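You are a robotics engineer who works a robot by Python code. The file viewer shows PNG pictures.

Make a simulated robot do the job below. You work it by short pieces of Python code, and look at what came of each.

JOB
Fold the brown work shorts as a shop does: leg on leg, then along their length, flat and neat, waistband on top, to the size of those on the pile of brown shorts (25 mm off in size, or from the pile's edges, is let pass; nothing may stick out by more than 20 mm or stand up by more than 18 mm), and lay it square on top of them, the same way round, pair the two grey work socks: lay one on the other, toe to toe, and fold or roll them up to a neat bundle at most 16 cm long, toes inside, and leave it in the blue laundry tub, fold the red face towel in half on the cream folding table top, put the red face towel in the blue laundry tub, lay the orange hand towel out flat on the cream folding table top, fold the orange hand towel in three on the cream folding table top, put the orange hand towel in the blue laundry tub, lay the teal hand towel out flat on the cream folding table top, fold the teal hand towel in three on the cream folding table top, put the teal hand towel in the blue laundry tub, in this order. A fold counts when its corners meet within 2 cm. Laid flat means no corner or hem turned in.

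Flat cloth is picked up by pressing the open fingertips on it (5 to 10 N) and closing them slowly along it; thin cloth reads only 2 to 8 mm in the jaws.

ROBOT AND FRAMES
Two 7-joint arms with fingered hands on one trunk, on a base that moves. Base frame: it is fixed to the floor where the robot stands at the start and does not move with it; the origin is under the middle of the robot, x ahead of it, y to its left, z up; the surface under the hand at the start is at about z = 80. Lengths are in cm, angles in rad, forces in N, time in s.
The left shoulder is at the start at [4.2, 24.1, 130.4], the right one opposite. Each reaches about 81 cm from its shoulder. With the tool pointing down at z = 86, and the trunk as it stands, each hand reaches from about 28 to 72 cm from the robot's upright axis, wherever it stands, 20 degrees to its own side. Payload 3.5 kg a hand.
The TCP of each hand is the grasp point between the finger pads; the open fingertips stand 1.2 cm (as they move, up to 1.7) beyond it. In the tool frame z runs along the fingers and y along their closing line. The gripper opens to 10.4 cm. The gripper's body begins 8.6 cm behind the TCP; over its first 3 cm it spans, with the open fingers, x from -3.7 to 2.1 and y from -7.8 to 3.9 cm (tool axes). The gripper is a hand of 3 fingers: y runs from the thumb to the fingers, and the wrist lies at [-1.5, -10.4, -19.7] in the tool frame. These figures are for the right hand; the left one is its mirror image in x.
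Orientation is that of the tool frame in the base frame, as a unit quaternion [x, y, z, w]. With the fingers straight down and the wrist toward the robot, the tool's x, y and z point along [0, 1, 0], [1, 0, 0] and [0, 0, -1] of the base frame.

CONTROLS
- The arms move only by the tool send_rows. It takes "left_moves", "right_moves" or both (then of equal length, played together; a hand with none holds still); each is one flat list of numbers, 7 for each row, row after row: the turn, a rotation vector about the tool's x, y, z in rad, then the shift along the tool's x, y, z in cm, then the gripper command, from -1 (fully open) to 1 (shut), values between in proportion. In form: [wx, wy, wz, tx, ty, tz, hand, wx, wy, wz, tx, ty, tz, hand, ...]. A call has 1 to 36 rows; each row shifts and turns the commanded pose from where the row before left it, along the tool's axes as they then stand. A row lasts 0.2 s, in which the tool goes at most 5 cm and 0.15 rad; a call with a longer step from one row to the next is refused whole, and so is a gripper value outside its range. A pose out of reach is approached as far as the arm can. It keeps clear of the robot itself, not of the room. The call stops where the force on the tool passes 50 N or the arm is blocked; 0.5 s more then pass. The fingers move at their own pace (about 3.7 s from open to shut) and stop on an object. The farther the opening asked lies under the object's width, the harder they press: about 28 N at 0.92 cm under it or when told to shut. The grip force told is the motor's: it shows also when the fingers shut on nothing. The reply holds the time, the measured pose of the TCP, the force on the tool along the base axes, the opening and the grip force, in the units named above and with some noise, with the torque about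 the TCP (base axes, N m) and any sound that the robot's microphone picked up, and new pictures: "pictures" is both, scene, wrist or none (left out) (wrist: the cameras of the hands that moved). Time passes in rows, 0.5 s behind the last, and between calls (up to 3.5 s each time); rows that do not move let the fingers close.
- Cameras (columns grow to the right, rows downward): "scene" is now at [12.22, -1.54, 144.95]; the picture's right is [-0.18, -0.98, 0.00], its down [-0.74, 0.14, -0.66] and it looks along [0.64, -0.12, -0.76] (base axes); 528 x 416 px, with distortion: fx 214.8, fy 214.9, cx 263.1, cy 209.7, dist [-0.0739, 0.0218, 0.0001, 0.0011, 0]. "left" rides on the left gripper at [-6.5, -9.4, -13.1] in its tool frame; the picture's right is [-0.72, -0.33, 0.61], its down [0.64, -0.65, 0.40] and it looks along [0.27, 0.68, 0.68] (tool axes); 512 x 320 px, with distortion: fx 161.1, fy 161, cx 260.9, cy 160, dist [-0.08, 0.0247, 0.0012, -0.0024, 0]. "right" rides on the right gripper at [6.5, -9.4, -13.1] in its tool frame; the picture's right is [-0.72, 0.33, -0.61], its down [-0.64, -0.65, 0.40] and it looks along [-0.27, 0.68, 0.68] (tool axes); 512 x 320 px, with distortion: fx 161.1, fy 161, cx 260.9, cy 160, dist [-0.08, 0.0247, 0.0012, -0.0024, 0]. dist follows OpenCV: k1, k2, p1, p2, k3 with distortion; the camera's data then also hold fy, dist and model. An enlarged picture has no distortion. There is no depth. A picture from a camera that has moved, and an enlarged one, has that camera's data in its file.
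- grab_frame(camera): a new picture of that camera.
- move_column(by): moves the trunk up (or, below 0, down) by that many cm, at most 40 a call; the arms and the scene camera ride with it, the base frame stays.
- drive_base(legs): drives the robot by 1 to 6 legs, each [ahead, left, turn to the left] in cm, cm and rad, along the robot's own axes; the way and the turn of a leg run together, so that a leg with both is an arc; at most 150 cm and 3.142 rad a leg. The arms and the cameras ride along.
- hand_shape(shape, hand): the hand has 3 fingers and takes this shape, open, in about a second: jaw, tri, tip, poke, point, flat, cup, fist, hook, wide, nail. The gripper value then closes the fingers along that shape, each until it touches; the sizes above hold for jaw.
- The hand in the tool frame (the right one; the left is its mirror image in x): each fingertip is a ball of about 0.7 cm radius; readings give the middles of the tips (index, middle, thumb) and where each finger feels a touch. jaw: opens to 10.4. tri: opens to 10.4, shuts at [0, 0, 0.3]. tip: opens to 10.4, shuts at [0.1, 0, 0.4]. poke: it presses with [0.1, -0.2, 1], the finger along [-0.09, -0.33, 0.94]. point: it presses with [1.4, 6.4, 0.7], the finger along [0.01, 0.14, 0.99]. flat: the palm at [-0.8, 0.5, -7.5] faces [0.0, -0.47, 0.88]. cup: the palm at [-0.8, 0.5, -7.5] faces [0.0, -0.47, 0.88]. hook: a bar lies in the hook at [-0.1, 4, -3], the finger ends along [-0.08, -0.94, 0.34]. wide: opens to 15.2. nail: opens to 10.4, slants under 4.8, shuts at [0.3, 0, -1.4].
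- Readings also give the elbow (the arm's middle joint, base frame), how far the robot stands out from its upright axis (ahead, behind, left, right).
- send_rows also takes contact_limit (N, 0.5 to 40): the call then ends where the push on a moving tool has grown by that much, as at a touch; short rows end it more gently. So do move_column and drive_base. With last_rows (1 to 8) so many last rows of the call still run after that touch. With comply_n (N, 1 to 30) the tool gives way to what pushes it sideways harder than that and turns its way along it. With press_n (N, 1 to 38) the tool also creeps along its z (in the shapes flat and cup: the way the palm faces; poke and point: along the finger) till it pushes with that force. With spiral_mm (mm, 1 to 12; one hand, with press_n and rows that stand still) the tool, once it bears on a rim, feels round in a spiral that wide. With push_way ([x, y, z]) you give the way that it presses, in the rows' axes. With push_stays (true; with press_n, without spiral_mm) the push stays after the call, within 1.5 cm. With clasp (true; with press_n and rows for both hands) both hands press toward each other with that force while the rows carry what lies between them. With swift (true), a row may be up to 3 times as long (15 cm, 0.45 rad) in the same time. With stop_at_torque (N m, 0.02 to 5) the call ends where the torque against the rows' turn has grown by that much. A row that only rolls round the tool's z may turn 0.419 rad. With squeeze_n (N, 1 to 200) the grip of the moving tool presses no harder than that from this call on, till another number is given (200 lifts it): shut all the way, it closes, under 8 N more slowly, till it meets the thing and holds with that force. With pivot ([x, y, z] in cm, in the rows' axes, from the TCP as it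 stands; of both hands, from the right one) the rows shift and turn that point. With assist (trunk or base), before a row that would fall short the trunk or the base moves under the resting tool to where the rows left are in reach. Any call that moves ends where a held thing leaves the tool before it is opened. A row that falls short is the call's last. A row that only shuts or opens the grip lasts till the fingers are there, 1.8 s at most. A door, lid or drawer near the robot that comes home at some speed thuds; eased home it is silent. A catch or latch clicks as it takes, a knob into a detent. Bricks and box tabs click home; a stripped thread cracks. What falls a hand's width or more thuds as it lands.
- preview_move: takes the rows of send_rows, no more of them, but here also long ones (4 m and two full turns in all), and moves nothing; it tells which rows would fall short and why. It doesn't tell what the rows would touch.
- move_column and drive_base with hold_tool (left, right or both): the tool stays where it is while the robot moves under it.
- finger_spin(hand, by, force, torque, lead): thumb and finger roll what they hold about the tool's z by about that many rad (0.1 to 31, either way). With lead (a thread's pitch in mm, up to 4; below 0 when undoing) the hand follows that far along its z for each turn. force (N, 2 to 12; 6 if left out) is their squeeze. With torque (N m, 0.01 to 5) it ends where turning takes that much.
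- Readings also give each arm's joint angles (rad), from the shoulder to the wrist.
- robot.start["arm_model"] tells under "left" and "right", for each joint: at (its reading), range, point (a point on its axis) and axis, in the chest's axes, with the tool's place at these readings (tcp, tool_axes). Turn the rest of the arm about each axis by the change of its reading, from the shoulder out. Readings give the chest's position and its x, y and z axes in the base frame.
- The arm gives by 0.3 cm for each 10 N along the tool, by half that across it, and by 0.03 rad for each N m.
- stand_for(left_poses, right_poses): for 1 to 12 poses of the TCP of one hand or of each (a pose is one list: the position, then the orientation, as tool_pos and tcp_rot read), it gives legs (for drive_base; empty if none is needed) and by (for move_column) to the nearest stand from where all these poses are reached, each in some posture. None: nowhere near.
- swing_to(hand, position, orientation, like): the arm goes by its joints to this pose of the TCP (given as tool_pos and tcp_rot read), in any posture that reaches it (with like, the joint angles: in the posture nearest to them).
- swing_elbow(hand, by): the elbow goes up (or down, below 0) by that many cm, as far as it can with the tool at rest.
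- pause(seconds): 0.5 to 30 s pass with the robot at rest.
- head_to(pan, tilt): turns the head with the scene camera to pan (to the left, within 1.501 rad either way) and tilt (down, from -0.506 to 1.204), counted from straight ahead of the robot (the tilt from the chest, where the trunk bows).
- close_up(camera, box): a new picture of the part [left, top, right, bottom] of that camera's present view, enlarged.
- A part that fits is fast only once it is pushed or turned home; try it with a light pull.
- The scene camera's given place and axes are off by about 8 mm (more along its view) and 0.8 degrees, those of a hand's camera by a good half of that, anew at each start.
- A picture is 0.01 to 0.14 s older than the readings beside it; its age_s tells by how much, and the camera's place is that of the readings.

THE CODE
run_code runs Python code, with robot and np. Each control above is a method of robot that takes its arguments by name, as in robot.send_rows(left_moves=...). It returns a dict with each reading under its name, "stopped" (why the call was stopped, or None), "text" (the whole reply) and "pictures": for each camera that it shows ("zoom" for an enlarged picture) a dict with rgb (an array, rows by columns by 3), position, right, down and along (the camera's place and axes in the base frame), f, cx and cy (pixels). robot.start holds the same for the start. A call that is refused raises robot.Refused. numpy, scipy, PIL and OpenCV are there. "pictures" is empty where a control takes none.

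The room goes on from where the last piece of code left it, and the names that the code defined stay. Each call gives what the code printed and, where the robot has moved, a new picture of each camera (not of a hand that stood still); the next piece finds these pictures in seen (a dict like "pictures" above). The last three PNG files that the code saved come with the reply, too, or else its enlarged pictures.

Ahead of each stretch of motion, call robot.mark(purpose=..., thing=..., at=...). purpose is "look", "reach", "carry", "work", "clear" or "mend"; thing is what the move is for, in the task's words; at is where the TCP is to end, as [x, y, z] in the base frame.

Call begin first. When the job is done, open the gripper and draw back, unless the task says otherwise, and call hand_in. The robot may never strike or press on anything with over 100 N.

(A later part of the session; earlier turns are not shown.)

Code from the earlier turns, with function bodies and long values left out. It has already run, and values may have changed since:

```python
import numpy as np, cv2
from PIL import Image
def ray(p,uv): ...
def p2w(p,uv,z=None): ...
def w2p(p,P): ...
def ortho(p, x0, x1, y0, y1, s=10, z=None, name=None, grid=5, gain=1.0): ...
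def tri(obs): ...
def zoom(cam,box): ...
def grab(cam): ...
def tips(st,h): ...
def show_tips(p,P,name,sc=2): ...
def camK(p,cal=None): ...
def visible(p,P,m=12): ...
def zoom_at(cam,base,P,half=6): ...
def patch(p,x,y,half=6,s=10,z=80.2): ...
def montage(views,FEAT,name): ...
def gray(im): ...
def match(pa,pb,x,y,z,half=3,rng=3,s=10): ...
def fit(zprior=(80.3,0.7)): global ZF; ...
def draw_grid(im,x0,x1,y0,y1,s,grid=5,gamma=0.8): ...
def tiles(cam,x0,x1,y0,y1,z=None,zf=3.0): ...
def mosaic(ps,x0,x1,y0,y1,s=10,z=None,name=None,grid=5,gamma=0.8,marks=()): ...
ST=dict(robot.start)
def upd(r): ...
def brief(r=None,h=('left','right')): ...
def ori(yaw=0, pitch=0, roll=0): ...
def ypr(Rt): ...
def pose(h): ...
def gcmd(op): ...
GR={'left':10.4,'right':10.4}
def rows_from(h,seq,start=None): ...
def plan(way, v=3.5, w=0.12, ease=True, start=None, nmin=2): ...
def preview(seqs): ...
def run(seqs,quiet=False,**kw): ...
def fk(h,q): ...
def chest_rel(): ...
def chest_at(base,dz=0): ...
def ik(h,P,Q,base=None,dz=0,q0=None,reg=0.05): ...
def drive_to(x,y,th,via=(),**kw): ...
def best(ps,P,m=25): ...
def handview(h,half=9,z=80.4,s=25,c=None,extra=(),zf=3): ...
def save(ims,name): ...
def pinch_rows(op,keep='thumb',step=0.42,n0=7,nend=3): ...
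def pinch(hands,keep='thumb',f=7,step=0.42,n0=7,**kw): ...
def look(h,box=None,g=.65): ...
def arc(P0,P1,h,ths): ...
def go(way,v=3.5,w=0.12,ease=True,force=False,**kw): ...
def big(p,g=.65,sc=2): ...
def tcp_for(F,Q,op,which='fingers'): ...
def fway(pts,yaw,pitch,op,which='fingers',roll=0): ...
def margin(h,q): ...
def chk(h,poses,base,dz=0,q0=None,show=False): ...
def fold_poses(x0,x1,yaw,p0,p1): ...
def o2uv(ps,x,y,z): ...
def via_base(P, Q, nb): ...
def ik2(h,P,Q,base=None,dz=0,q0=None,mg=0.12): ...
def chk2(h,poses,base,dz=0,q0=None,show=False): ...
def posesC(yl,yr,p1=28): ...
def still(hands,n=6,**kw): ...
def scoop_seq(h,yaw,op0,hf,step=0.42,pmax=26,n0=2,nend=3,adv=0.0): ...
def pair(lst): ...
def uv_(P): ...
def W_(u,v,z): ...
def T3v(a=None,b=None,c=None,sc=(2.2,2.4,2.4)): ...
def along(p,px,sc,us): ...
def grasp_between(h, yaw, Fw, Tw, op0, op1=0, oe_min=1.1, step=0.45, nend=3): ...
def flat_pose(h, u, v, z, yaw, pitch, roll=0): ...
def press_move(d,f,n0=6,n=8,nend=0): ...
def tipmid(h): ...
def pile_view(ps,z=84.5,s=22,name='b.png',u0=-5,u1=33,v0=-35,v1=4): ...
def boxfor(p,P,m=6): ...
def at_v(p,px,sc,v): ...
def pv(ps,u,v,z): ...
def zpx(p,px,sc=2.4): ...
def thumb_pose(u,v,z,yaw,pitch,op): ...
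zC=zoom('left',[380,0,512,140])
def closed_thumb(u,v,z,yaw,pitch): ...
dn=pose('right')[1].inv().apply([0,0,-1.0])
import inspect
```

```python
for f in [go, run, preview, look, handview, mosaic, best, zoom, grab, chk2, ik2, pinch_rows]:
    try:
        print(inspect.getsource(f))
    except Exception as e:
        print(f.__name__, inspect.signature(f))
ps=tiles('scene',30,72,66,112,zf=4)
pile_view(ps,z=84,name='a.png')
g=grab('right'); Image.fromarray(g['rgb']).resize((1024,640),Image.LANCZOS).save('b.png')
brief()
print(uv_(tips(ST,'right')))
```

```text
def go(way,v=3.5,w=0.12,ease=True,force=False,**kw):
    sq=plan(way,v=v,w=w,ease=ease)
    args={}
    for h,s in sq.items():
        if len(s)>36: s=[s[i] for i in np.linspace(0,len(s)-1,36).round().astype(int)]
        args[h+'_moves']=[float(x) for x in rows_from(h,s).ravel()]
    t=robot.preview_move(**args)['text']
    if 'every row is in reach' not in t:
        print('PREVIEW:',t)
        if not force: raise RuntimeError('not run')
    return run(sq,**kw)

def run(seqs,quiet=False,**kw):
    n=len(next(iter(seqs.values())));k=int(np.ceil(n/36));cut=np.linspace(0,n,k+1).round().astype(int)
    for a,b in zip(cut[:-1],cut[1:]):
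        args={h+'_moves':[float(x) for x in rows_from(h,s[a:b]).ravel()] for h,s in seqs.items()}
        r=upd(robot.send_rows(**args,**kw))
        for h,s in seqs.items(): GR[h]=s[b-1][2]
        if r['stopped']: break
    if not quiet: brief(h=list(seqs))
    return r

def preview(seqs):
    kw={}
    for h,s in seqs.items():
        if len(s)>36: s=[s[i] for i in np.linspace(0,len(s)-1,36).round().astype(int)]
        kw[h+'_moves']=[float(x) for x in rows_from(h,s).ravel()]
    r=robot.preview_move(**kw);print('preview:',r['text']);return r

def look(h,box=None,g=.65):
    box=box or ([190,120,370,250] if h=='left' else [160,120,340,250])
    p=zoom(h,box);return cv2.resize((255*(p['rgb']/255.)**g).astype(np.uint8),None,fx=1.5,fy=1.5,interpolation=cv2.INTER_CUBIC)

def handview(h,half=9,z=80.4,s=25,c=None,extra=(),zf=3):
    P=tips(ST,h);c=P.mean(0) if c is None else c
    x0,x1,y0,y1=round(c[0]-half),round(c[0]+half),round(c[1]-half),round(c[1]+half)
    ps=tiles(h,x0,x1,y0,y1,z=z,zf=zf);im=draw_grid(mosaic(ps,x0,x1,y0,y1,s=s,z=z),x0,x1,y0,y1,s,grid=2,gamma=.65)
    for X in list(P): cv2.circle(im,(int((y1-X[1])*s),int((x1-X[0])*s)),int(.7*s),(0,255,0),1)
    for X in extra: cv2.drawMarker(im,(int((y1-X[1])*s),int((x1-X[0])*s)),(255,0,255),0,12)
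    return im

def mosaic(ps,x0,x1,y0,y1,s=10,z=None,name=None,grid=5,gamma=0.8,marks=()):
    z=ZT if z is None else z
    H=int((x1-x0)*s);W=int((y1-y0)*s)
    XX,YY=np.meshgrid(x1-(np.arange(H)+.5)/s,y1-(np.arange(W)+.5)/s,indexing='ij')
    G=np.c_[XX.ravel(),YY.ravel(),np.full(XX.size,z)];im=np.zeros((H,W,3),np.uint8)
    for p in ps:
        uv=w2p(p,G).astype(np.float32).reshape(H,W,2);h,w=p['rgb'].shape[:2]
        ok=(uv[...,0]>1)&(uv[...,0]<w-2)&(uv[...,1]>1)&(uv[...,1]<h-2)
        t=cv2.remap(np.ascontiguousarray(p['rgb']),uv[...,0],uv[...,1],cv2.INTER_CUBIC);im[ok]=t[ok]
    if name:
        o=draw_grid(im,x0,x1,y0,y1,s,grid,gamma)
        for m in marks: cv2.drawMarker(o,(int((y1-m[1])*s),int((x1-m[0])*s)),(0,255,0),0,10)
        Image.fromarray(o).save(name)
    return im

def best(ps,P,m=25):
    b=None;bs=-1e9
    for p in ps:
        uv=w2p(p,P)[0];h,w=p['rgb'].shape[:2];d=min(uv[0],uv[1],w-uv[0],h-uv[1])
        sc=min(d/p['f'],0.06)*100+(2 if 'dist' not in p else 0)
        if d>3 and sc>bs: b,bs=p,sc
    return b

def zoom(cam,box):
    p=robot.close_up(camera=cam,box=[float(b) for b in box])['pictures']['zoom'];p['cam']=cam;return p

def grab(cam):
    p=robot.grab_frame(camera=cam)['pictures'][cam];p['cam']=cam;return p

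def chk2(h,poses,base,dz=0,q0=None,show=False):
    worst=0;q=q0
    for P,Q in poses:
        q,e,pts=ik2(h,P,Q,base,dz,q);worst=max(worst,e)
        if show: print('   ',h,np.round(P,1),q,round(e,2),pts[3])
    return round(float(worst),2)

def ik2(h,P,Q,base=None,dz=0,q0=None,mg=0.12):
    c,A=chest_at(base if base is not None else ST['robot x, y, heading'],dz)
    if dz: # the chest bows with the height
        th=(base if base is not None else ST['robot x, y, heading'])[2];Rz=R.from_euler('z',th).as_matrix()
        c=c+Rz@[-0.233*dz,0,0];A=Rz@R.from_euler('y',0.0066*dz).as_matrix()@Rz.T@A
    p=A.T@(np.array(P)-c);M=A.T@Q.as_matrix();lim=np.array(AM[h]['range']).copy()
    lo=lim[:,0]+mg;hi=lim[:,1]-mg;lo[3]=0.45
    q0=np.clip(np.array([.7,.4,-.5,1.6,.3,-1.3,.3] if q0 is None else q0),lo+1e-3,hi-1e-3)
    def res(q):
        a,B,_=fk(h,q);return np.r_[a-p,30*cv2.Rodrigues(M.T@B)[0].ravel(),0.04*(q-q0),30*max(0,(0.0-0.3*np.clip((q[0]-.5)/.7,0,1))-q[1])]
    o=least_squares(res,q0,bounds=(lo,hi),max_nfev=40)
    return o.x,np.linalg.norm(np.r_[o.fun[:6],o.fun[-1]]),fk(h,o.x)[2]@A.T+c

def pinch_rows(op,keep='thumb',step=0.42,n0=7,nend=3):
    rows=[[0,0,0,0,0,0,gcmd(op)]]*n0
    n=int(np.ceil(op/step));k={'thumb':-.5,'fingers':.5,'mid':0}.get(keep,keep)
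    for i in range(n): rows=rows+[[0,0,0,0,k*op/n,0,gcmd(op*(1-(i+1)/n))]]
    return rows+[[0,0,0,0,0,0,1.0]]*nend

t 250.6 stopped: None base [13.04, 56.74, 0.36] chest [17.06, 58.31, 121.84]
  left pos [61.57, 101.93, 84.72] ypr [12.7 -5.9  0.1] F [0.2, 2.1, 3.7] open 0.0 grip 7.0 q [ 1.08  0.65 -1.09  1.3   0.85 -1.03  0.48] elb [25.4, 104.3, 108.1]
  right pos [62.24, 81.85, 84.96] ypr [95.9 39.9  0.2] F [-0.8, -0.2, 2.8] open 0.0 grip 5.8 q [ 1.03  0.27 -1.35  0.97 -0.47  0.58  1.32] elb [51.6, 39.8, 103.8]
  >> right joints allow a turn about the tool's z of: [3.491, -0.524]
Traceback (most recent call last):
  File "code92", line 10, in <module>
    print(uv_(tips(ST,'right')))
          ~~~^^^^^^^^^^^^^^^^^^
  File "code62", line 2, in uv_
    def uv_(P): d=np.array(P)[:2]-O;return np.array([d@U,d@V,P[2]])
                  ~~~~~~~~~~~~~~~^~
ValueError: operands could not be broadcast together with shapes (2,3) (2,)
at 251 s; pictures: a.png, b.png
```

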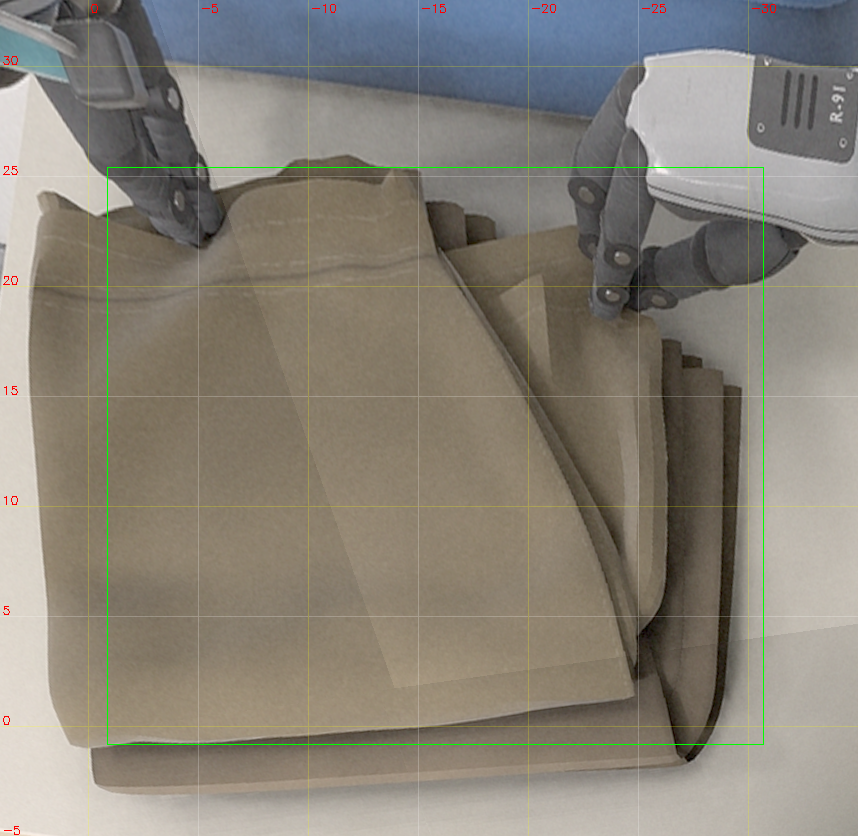

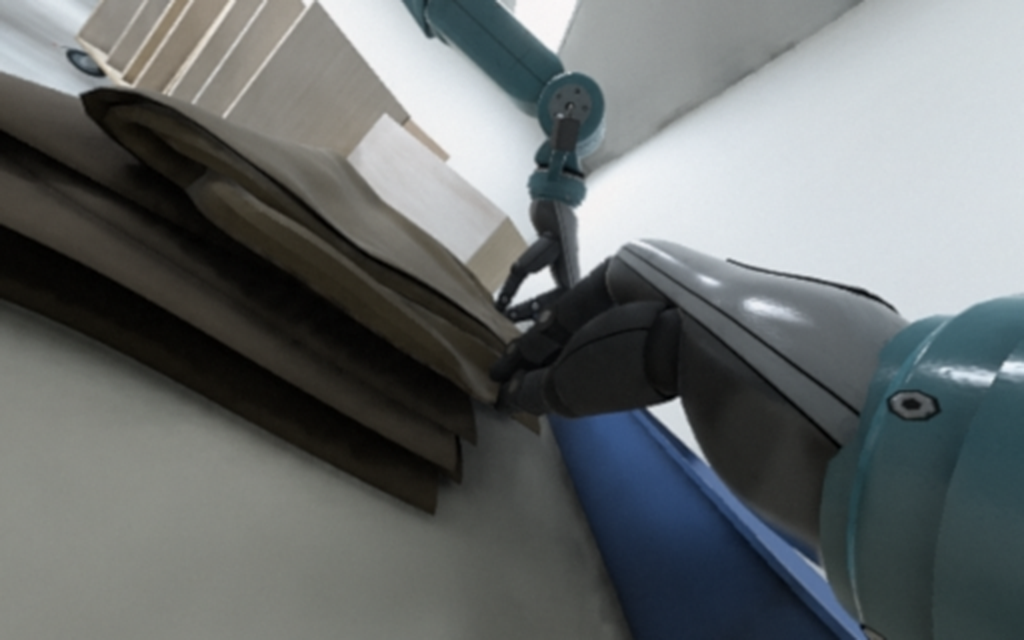

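```python
p,Q=pose('right')
T=tips(ST,'right')[2]
tgt=W_(18.5,-27.0,T[2]); d=tgt-T; d[2]=0
print(d)
robot.mark(purpose='work',thing='brown work shorts',at=[float(x) for x in p+d])
n=8
t=Q.inv().apply(d)/n
rows=[0,0,0,0,0,0,1.0]*2+[0,0,0,float(t[0]),float(t[1]),float(t[2]),1.0]*n
print(robot.preview_move(right_moves=rows)['text'])
pw=[float(x) for x in Q.inv().apply([0,0,-1])]
r=upd(robot.send_rows(right_moves=rows,press_n=2.5,push_way=pw));brief()
print([np.round(uv_(x),2) for x in tips(ST,'right')])
ps=tiles('scene',30,72,66,112,zf=4)
pile_view(ps,z=84,name='a.png')
g=zoom('right',[20,20,340,270]); Image.fromarray((255*(g['rgb']/255.)**.6).astype(np.uint8)).resize((1024,800),Image.LANCZOS).save('b.png')
```

```text
[-0.57 -2.75  0.  ]
every row is in reach
right fingertips at the last pose, as now bent (base frame): [[60.9, 79.5, 84.7], [62.7, 79.6, 84.5], [61.9, 79.0, 84.1]]
t 253.1 stopped: None base [13.04, 56.74, 0.36] chest [17.07, 58.33, 121.85]
  left pos [61.58, 101.92, 84.7] ypr [12.7 -5.9  0.1] F [0.3, 1.4, 3.3] open 0.0 grip 6.9 q [ 1.08  0.65 -1.09  1.3   0.85 -1.03  0.48] elb [25.4, 104.3, 108.1]
  right pos [61.61, 79.17, 84.79] ypr [95.9 39.9  0.2] F [0.3, 1.7, 2.7] open 0.0 grip 4.3 q [ 1.    0.37 -1.35  1.1  -0.47  0.55  1.32] elb [51.6, 36.7, 103.5]
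  >> right joints allow a turn about the tool's z of: [4.014, -0.873]
[array([ 17.64, -26.2 ,  84.71]), array([ 19.38, -26.48,  84.52]), array([ 18.45, -26.92,  84.11])]
at 253 s; pictures: scene, right, a.png, b.png
```

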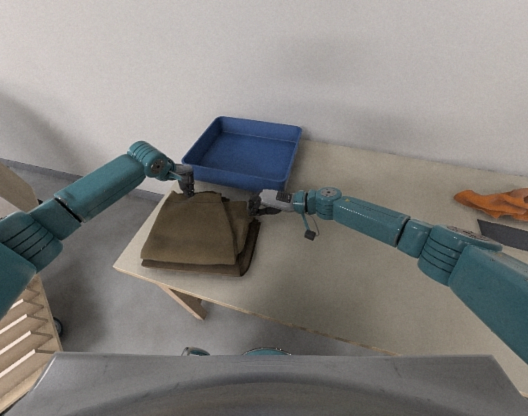

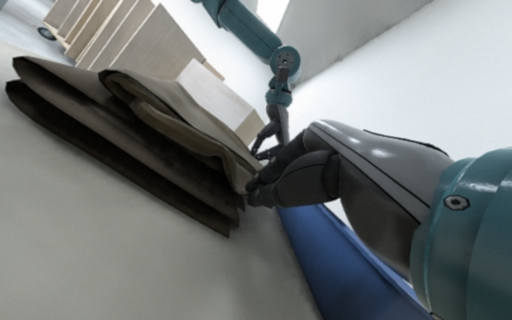

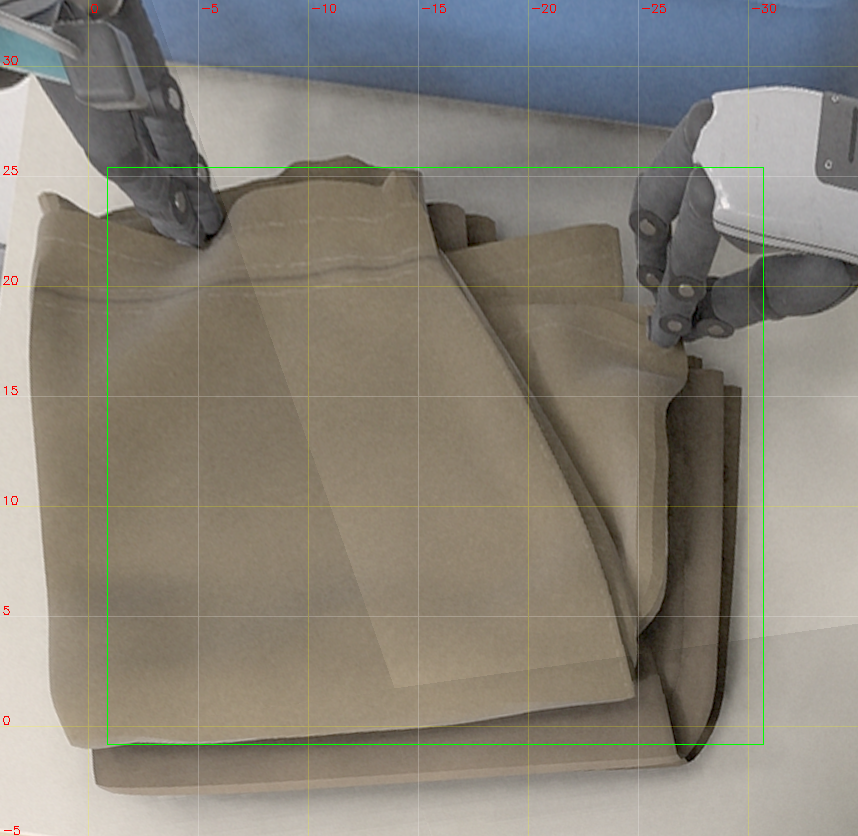

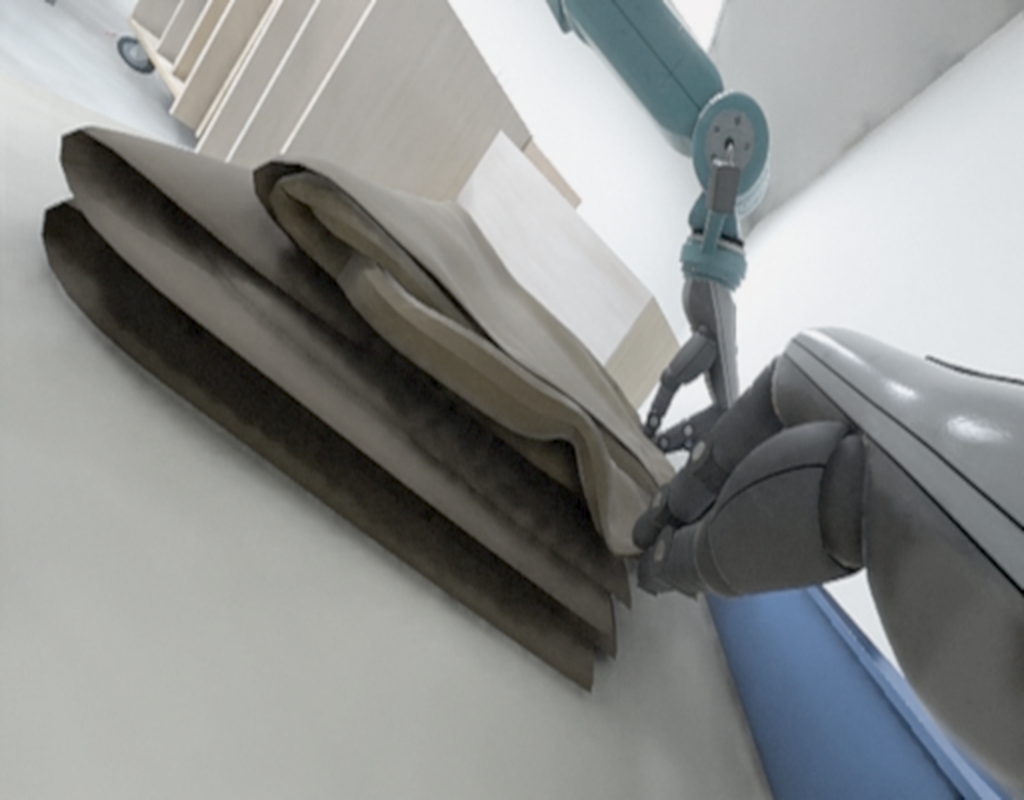

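```python
b=grab('scene')
uv=w2p(b,np.array([W_(19,-25,84)]))[0];print(uv)
z=zoom('scene',[uv[0]-44,uv[1]-30,uv[0]+44,uv[1]+39])
Image.fromarray((255*(z['rgb']/255.)**.7).astype(np.uint8)).resize((1056,832),Image.LANCZOS).save('a.png')
g=zoom('right',[185,150,285,215]); Image.fromarray((255*(g['rgb']/255.)**.55).astype(np.uint8)).resize((1024,666),Image.LANCZOS).save('b.png')
g=grab('left'); Image.fromarray((255*(g['rgb']/255.)**.7).astype(np.uint8)).resize((1024,640),Image.LANCZOS).save('c.png')
print(uv_(b['position']))
```

```text
[247.47 210.92]
[-19.49 -35.98 135.84]
at 253 s; pictures: a.png, b.png, c.png
```

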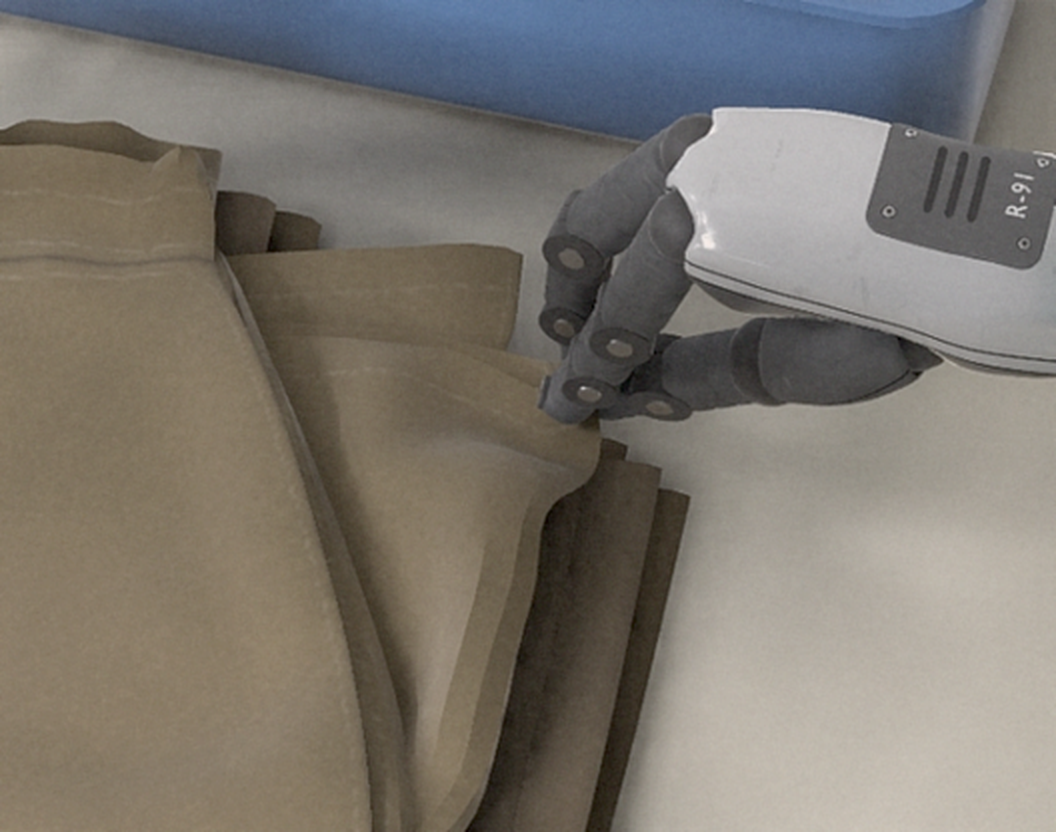

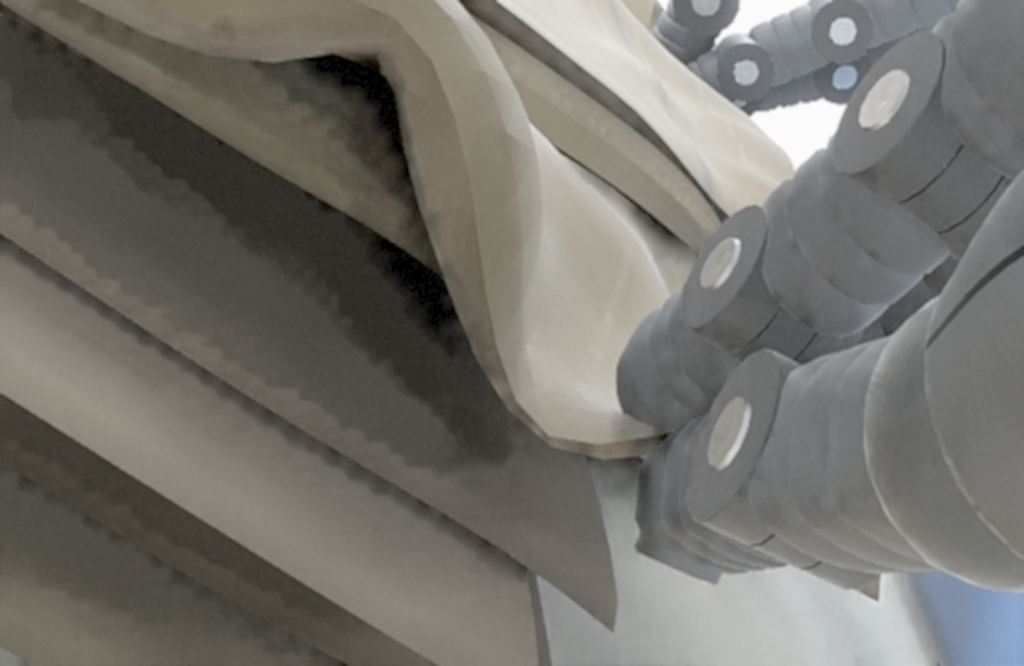

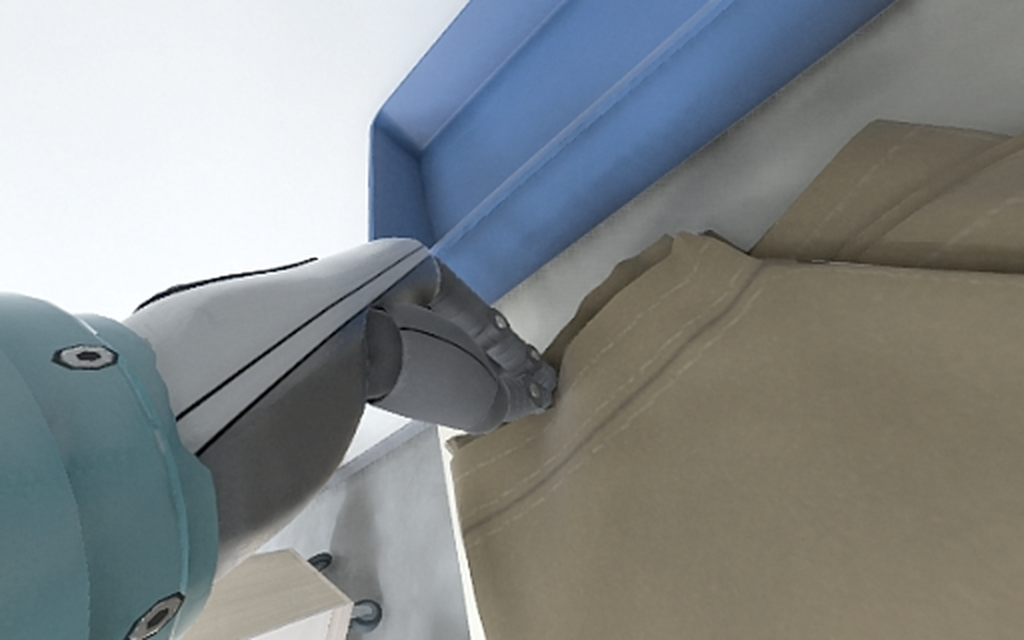

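```python
a=closed_thumb(19.9,-27.4,84.45,83.3,40)
for tgt in [closed_thumb(22.6,-23.3,85.4,83.3,40),closed_thumb(22.6,-23.3,84.1,83.3,40),closed_thumb(22.6,-23.3,84.1,75,40),closed_thumb(22.6,-23.3,84.1,83.3,46)]:
    sq=plan({'right':[a,tgt]});preview(sq)
robot.mark(purpose='work',thing='brown work shorts',at=[float(x) for x in a[0]])
go({'right':[a]},v=0.5)
print([np.round(uv_(x),2) for x in tips(ST,'right')])
ps=tiles('scene',30,72,66,112,zf=4)
pile_view(ps,z=84,name='a.png')
g=zoom('right',[120,100,320,230]); Image.fromarray((255*(g['rgb']/255.)**.55).astype(np.uint8)).resize((1024,666),Image.LANCZOS).save('b.png')
```

```text
preview: every row is in reach
right fingertips at the last pose, as now bent (base frame): [[64.3, 84.0, 85.9], [66.0, 84.1, 85.7], [65.2, 83.4, 85.3]]
preview: every row is in reach
right fingertips at the last pose, as now bent (base frame): [[64.2, 84.0, 84.6], [65.9, 84.1, 84.4], [65.2, 83.4, 84.0]]
preview: every row is in reach
right fingertips at the last pose, as now bent (base frame): [[64.3, 84.1, 84.6], [66.0, 84.0, 84.4], [65.2, 83.4, 84.0]]
preview: every row is in reach
right fingertips at the last pose, as now bent (base frame): [[64.3, 83.9, 84.6], [66.0, 84.0, 84.4], [65.2, 83.4, 84.0]]
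t 254.8 stopped: None base [13.03, 56.74, 0.36] chest [17.08, 58.33, 121.84]
  right pos [63.1, 78.97, 85.03] ypr [95.9 39.9  0.3] F [-0.5, 1.1, 0.1] open 0.0 grip 2.7 q [ 1.02  0.35 -1.34  1.03 -0.46  0.61  1.32] elb [51.9, 37.3, 103.9]
  >> right joints allow a turn about the tool's z of: [3.84, -0.698]
[array([ 19.12, -26.65,  84.91]), array([ 20.79, -27.  ,  84.76]), array([ 19.97, -27.56,  84.31])]
at 255 s; pictures: scene, right, a.png, b.png
```

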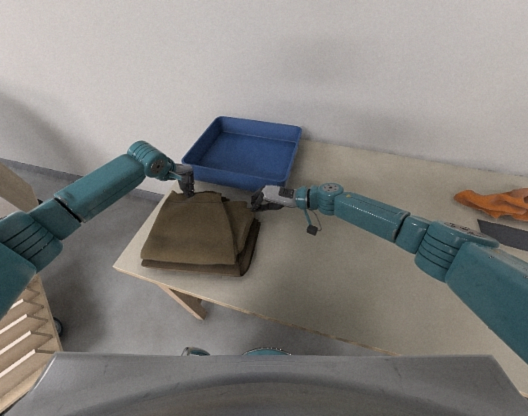

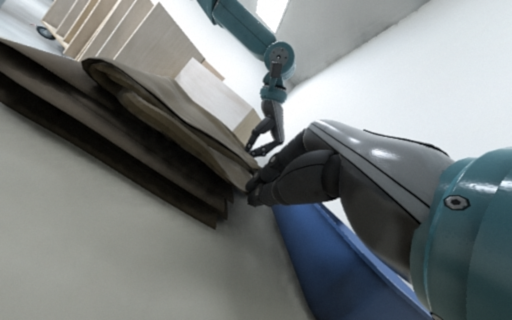

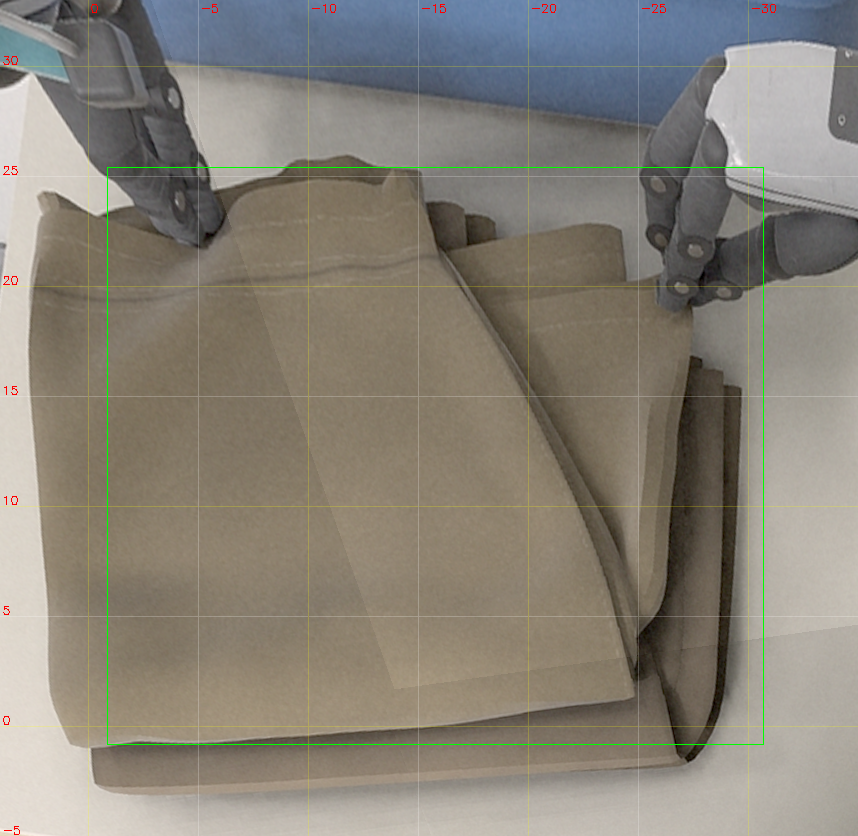

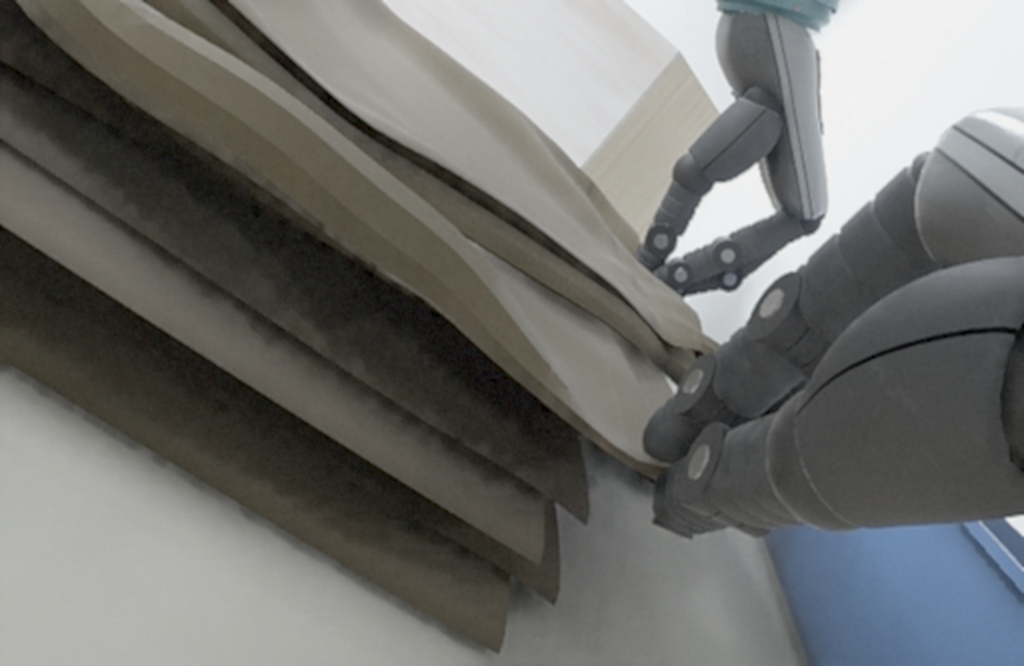

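```python
w=[thumb_pose(19.97,-27.6,84.35,83.3,40,1.6),thumb_pose(21.0,-29.2,84.6,83.3,40,2.2),thumb_pose(22.6,-27.5,86.3,76,30,3.0),thumb_pose(22.8,-23.4,85.6,66,19,3.0),thumb_pose(22.8,-23.3,84.45,66,19,3.0)]
robot.mark(purpose='mend',thing='brown work shorts',at=[float(x) for x in w[-1][0]])
go({'right':w},v=1.3,w=0.09)
print([np.round(uv_(x),2) for x in tips(ST,'right')])
ps=tiles('scene',30,72,66,112,zf=4)
pile_view(ps,z=83.6,name='a.png')
g=zoom('right',[150,120,330,237]); Image.fromarray((255*(g['rgb']/255.)**.55).astype(np.uint8)).resize((1024,666),Image.LANCZOS).save('b.png')
```

```text
t 258.1 stopped: None base [13.04, 56.74, 0.36] chest [17.08, 58.32, 121.84]
  right pos [65.8, 85.44, 85.52] ypr [78.6 19.1 -0.5] F [-0.7, 0.2, 0.2] open 2.89 grip 0.0 q [ 1.52  0.08 -2.12  1.03 -0.41  0.05  2.1 ] elb [55.0, 46.9, 115.2]
  >> right joints allow a turn about the tool's z of: [1.92, -0.524]
[array([ 24.09, -19.23,  85.84]), array([ 25.61, -20.01,  85.88]), array([ 22.86, -23.44,  84.51])]
at 258 s; pictures: scene, right, a.png, b.png
```

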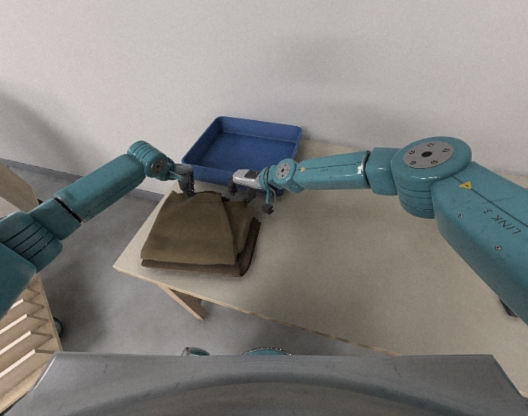

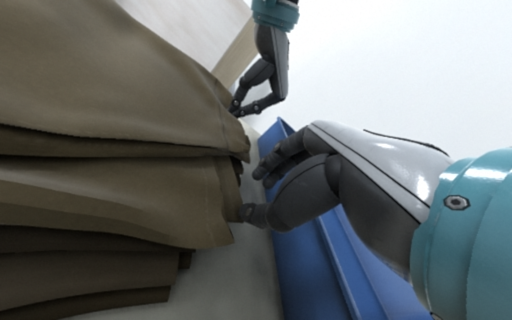

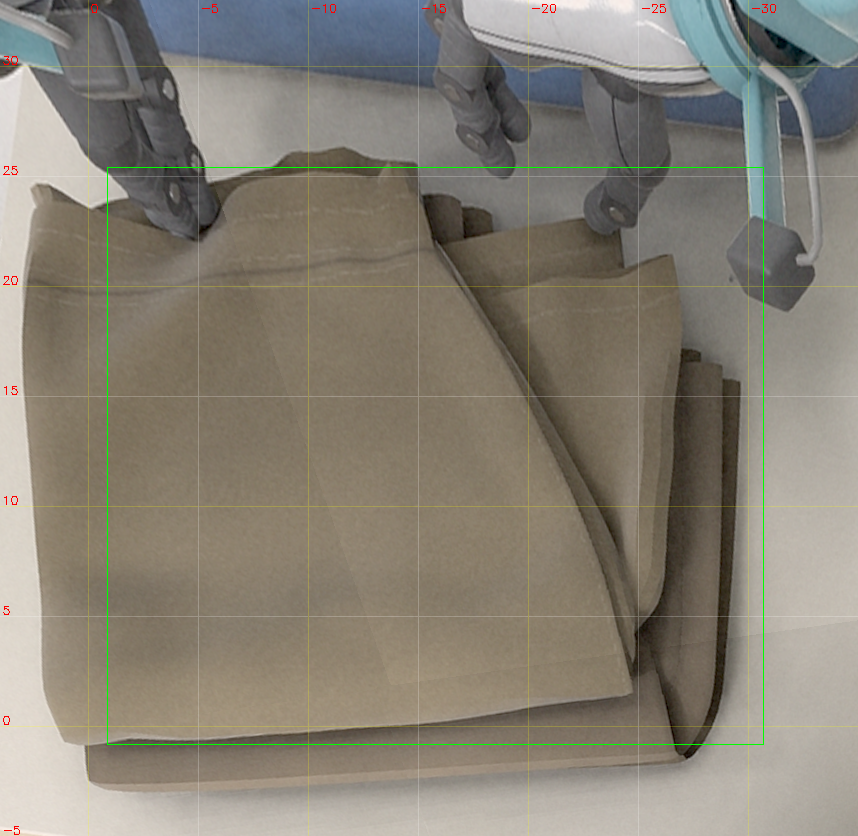

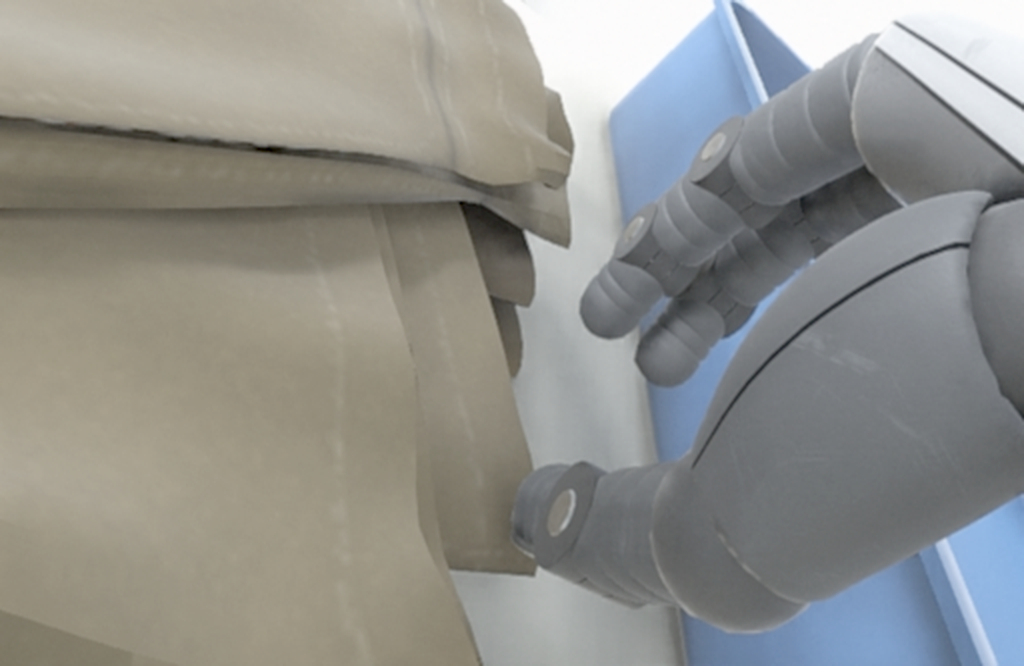

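```python
p,Q=pose('right');g=gcmd(GR['right'])
T=tips(ST,'right')[2]
t1=W_(22.55,-23.4,84.2);t2=W_(22.2,-27.3,84.2)
robot.mark(purpose='work',thing='brown work shorts',at=[float(x) for x in p+t2-T])
a=Q.inv().apply(t1-T)/2;b=Q.inv().apply(t2-t1)/10
rows=[0,0,0,*map(float,a),g]*2+[0,0,0,0,0,0,g]*4+[0,0,0,*map(float,b),g]*10
pw=[float(x) for x in Q.inv().apply([0,0,-1])]
r=upd(robot.send_rows(right_moves=rows,press_n=2.5,push_way=pw));brief()
print([np.round(uv_(x),2) for x in tips(ST,'right')])
ps=tiles('scene',30,72,66,112,zf=4)
pile_view(ps,z=83.6,name='a.png')
g=zoom('right',[150,120,330,237]); Image.fromarray((255*(g['rgb']/255.)**.55).astype(np.uint8)).resize((1024,666),Image.LANCZOS).save('b.png')
```

```text
t 261.8 stopped: None base [13.04, 56.74, 0.36] chest [17.08, 58.32, 121.84]
  left pos [61.6, 101.9, 84.72] ypr [12.7 -6.   0. ] F [0.7, 1.1, 3.9] open 0.0 grip 7.1 q [ 1.08  0.65 -1.09  1.3   0.85 -1.03  0.48] elb [25.4, 104.3, 108.1]
  right pos [65.99, 81.57, 83.95] ypr [78.6 19.1 -0.5] F [-0.6, 0.3, 0.6] open 2.89 grip 0.1 q [ 1.49  0.2  -2.08  1.15 -0.44  0.02  2.03] elb [56.0, 43.2, 114.3]
  >> right joints allow a turn about the tool's z of: [2.269, -0.698]
[array([ 23.43, -23.05,  84.27]), array([ 24.95, -23.82,  84.31]), array([ 22.2 , -27.26,  82.94])]
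at 262 s; pictures: scene, right, a.png, b.png
```

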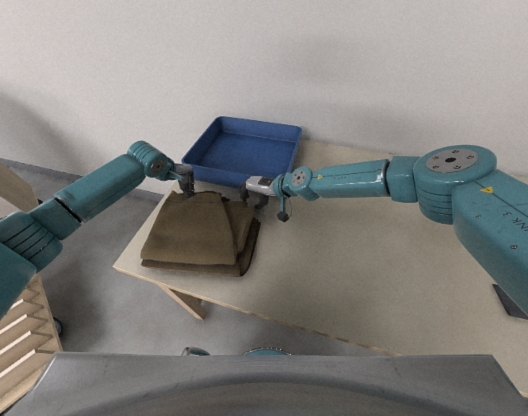

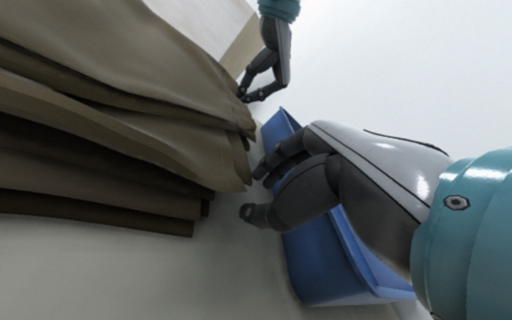

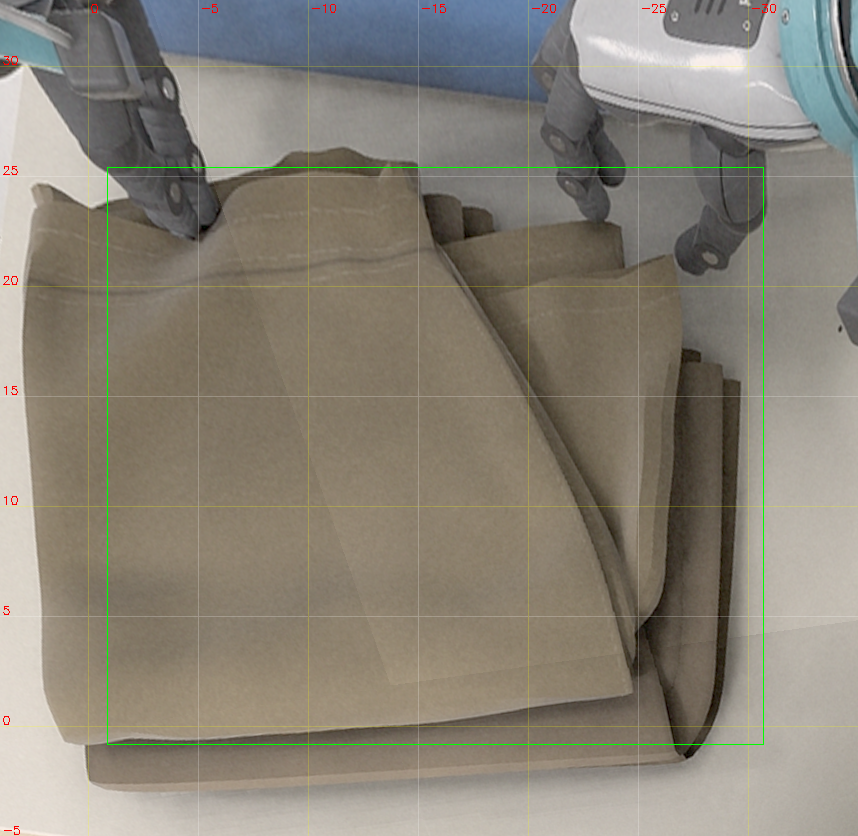

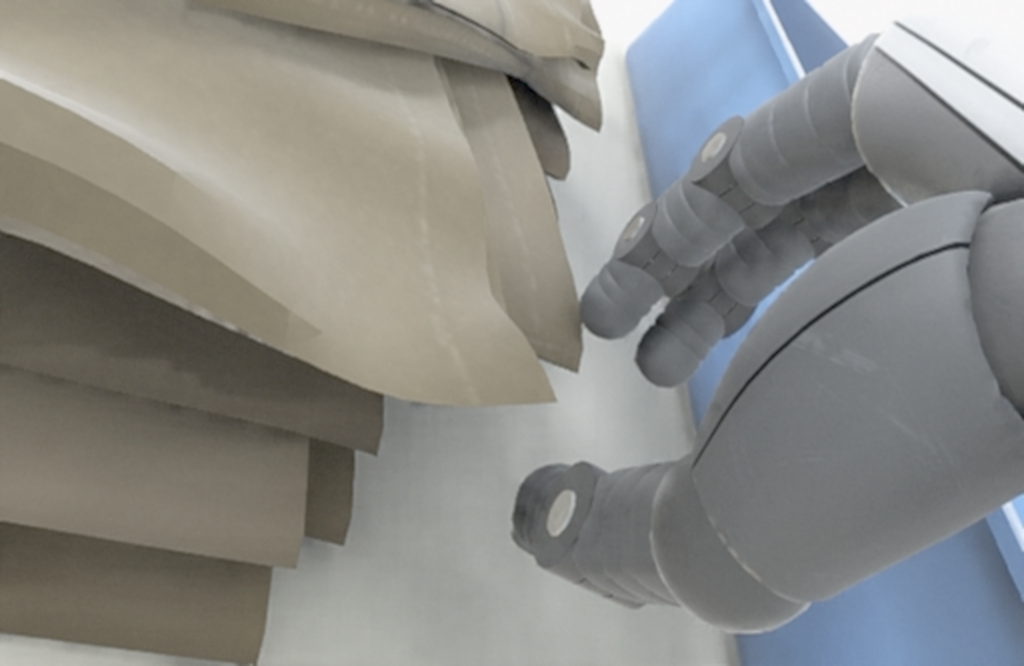

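```python
b=grab('scene');uv=w2p(b,np.array([W_(19,-25,84)]))[0]
zs=zoom('scene',[uv[0]-44,uv[1]-30,uv[0]+44,uv[1]+39])
zr=zoom('right',[150,120,330,237])
print(zs['rgb'].shape,zr['rgb'].shape)
Image.fromarray((255*(zs['rgb']/255.)**.7).astype(np.uint8)).resize((zs['rgb'].shape[1]*2,zs['rgb'].shape[0]*2),Image.LANCZOS).save('a.png')
Image.fromarray((255*(zr['rgb']/255.)**.55).astype(np.uint8)).resize((zr['rgb'].shape[1]*2,zr['rgb'].shape[0]*2),Image.LANCZOS).save('b.png')
```

```text
(419, 528, 3) (320, 512, 3)
at 262 s; pictures: a.png, b.png
```

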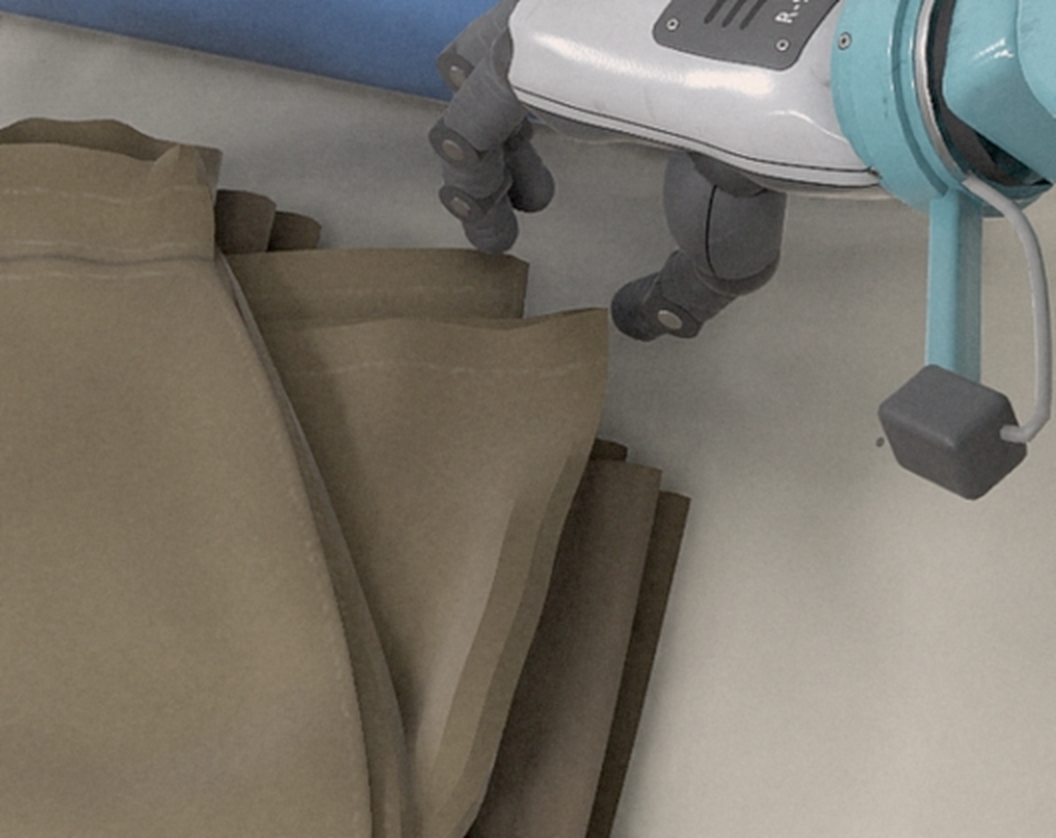

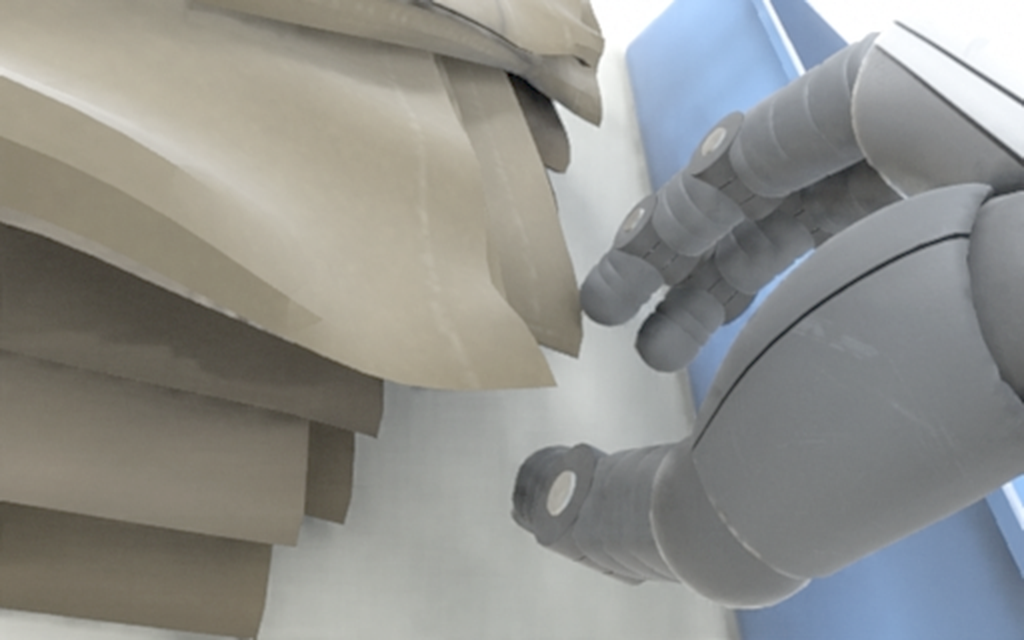

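```python
def T2(a,b):
    X,e=tri([(zs,np.array(a)/2),(zr,np.array(b)/2)]);return np.round(uv_(X),2),e
print('lower corner',T2((529,263),(579,357)))
print('upper corner',T2((608,309),(556,385)))
print('index',T2((492,228),(612,295)),uv_(tips(ST,'right')[0]))
print('middle',T2((529,187),(667,342)),uv_(tips(ST,'right')[1]))
print('thumb',T2((638,312),(548,486)),uv_(tips(ST,'right')[2]))
print('pile corner a',T2((627,446),(376,436)))
print('pile corner b',T2((661,470),(296,545)))
print('pile corner c',T2((690,497),(255,640)))
print('waist corner',T2((221,150),(599,125)))
print('pile waist',T2((276,202),(565,171)))
```

```text
lower corner (array([ 23.23, -24.13,  83.01]), [0.06, 0.06])
upper corner (array([ 20.45, -26.85,  84.84]), [0.05, 0.05])
index (array([ 23.36, -23.17,  84.16]), [0.06, 0.06]) [ 23.43 -23.05  84.27]
middle (array([ 24.89, -23.89,  84.2 ]), [0.04, 0.04]) [ 24.95 -23.82  84.31]
thumb (array([ 22.02, -27.31,  82.83]), [0.0, 0.0]) [ 22.2  -27.26  82.94]
pile corner a (array([ 17.73, -27.73,  83.25]), [0.38, 0.38])
pile corner b (array([ 17.87, -28.54,  81.58]), [0.05, 0.05])
pile corner c (array([ 18.22, -29.24,  79.95]), [0.02, 0.02])
waist corner (array([ 25.76, -14.89,  83.42]), [0.02, 0.02])
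pile waist (array([ 24.97, -16.52,  82.37]), [0.02, 0.02])
at 262 s; pictures: none, as the robot has not moved
```

```python
w=[thumb_pose(22.5,-26.2,82.3,72,27,2.9),thumb_pose(22.4,-23.9,82.15,78,35,2.4)]
robot.mark(purpose='mend',thing='brown work shorts',at=[float(x) for x in w[-1][0]])
w+=[thumb_pose(22.4,-23.8,82.4,78,35,1.2),thumb_pose(22.4,-23.9,82.85,78,35,0.0)]
go({'right':w[:2]},v=0.9,w=0.07)
print([np.round(uv_(x),2) for x in tips(ST,'right')])
def two(c=(19,-25,84),box=[150,120,330,232.5],h='right'):
    global zs,zr
    b=grab('scene');uv=w2p(b,np.array([W_(*c)]))[0]
    zs=zoom('scene',[uv[0]-44,uv[1]-30,uv[0]+44,uv[1]+39]);zr=zoom(h,box)
    for z,n,gm in((zs,'a.png',.7),(zr,'b.png',.55)):
        Image.fromarray((255*(z['rgb']/255.)**gm).astype(np.uint8)).resize((z['rgb'].shape[1]*2,z['rgb'].shape[0]*2),Image.LANCZOS).save(n)
two()
```

```text
t 263.6 stopped: None base [13.04, 56.74, 0.36] chest [17.09, 58.3, 121.84]
  right pos [65.03, 84.27, 83.51] ypr [90.4 34.9  0.4] F [-0.1, 0.3, 0.4] open 2.46 grip 0.1 q [ 1.08  0.14 -1.37  0.78 -0.53  0.53  1.41] elb [51.4, 43.9, 104.7]
  >> right joints allow a turn about the tool's z of: [2.793, -0.175]
[array([ 22.37, -20.64,  84.28]), array([ 24.13, -20.95,  84.24]), array([ 22.29, -23.95,  82.06])]
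at 264 s; pictures: scene, right, a.png, b.png
```

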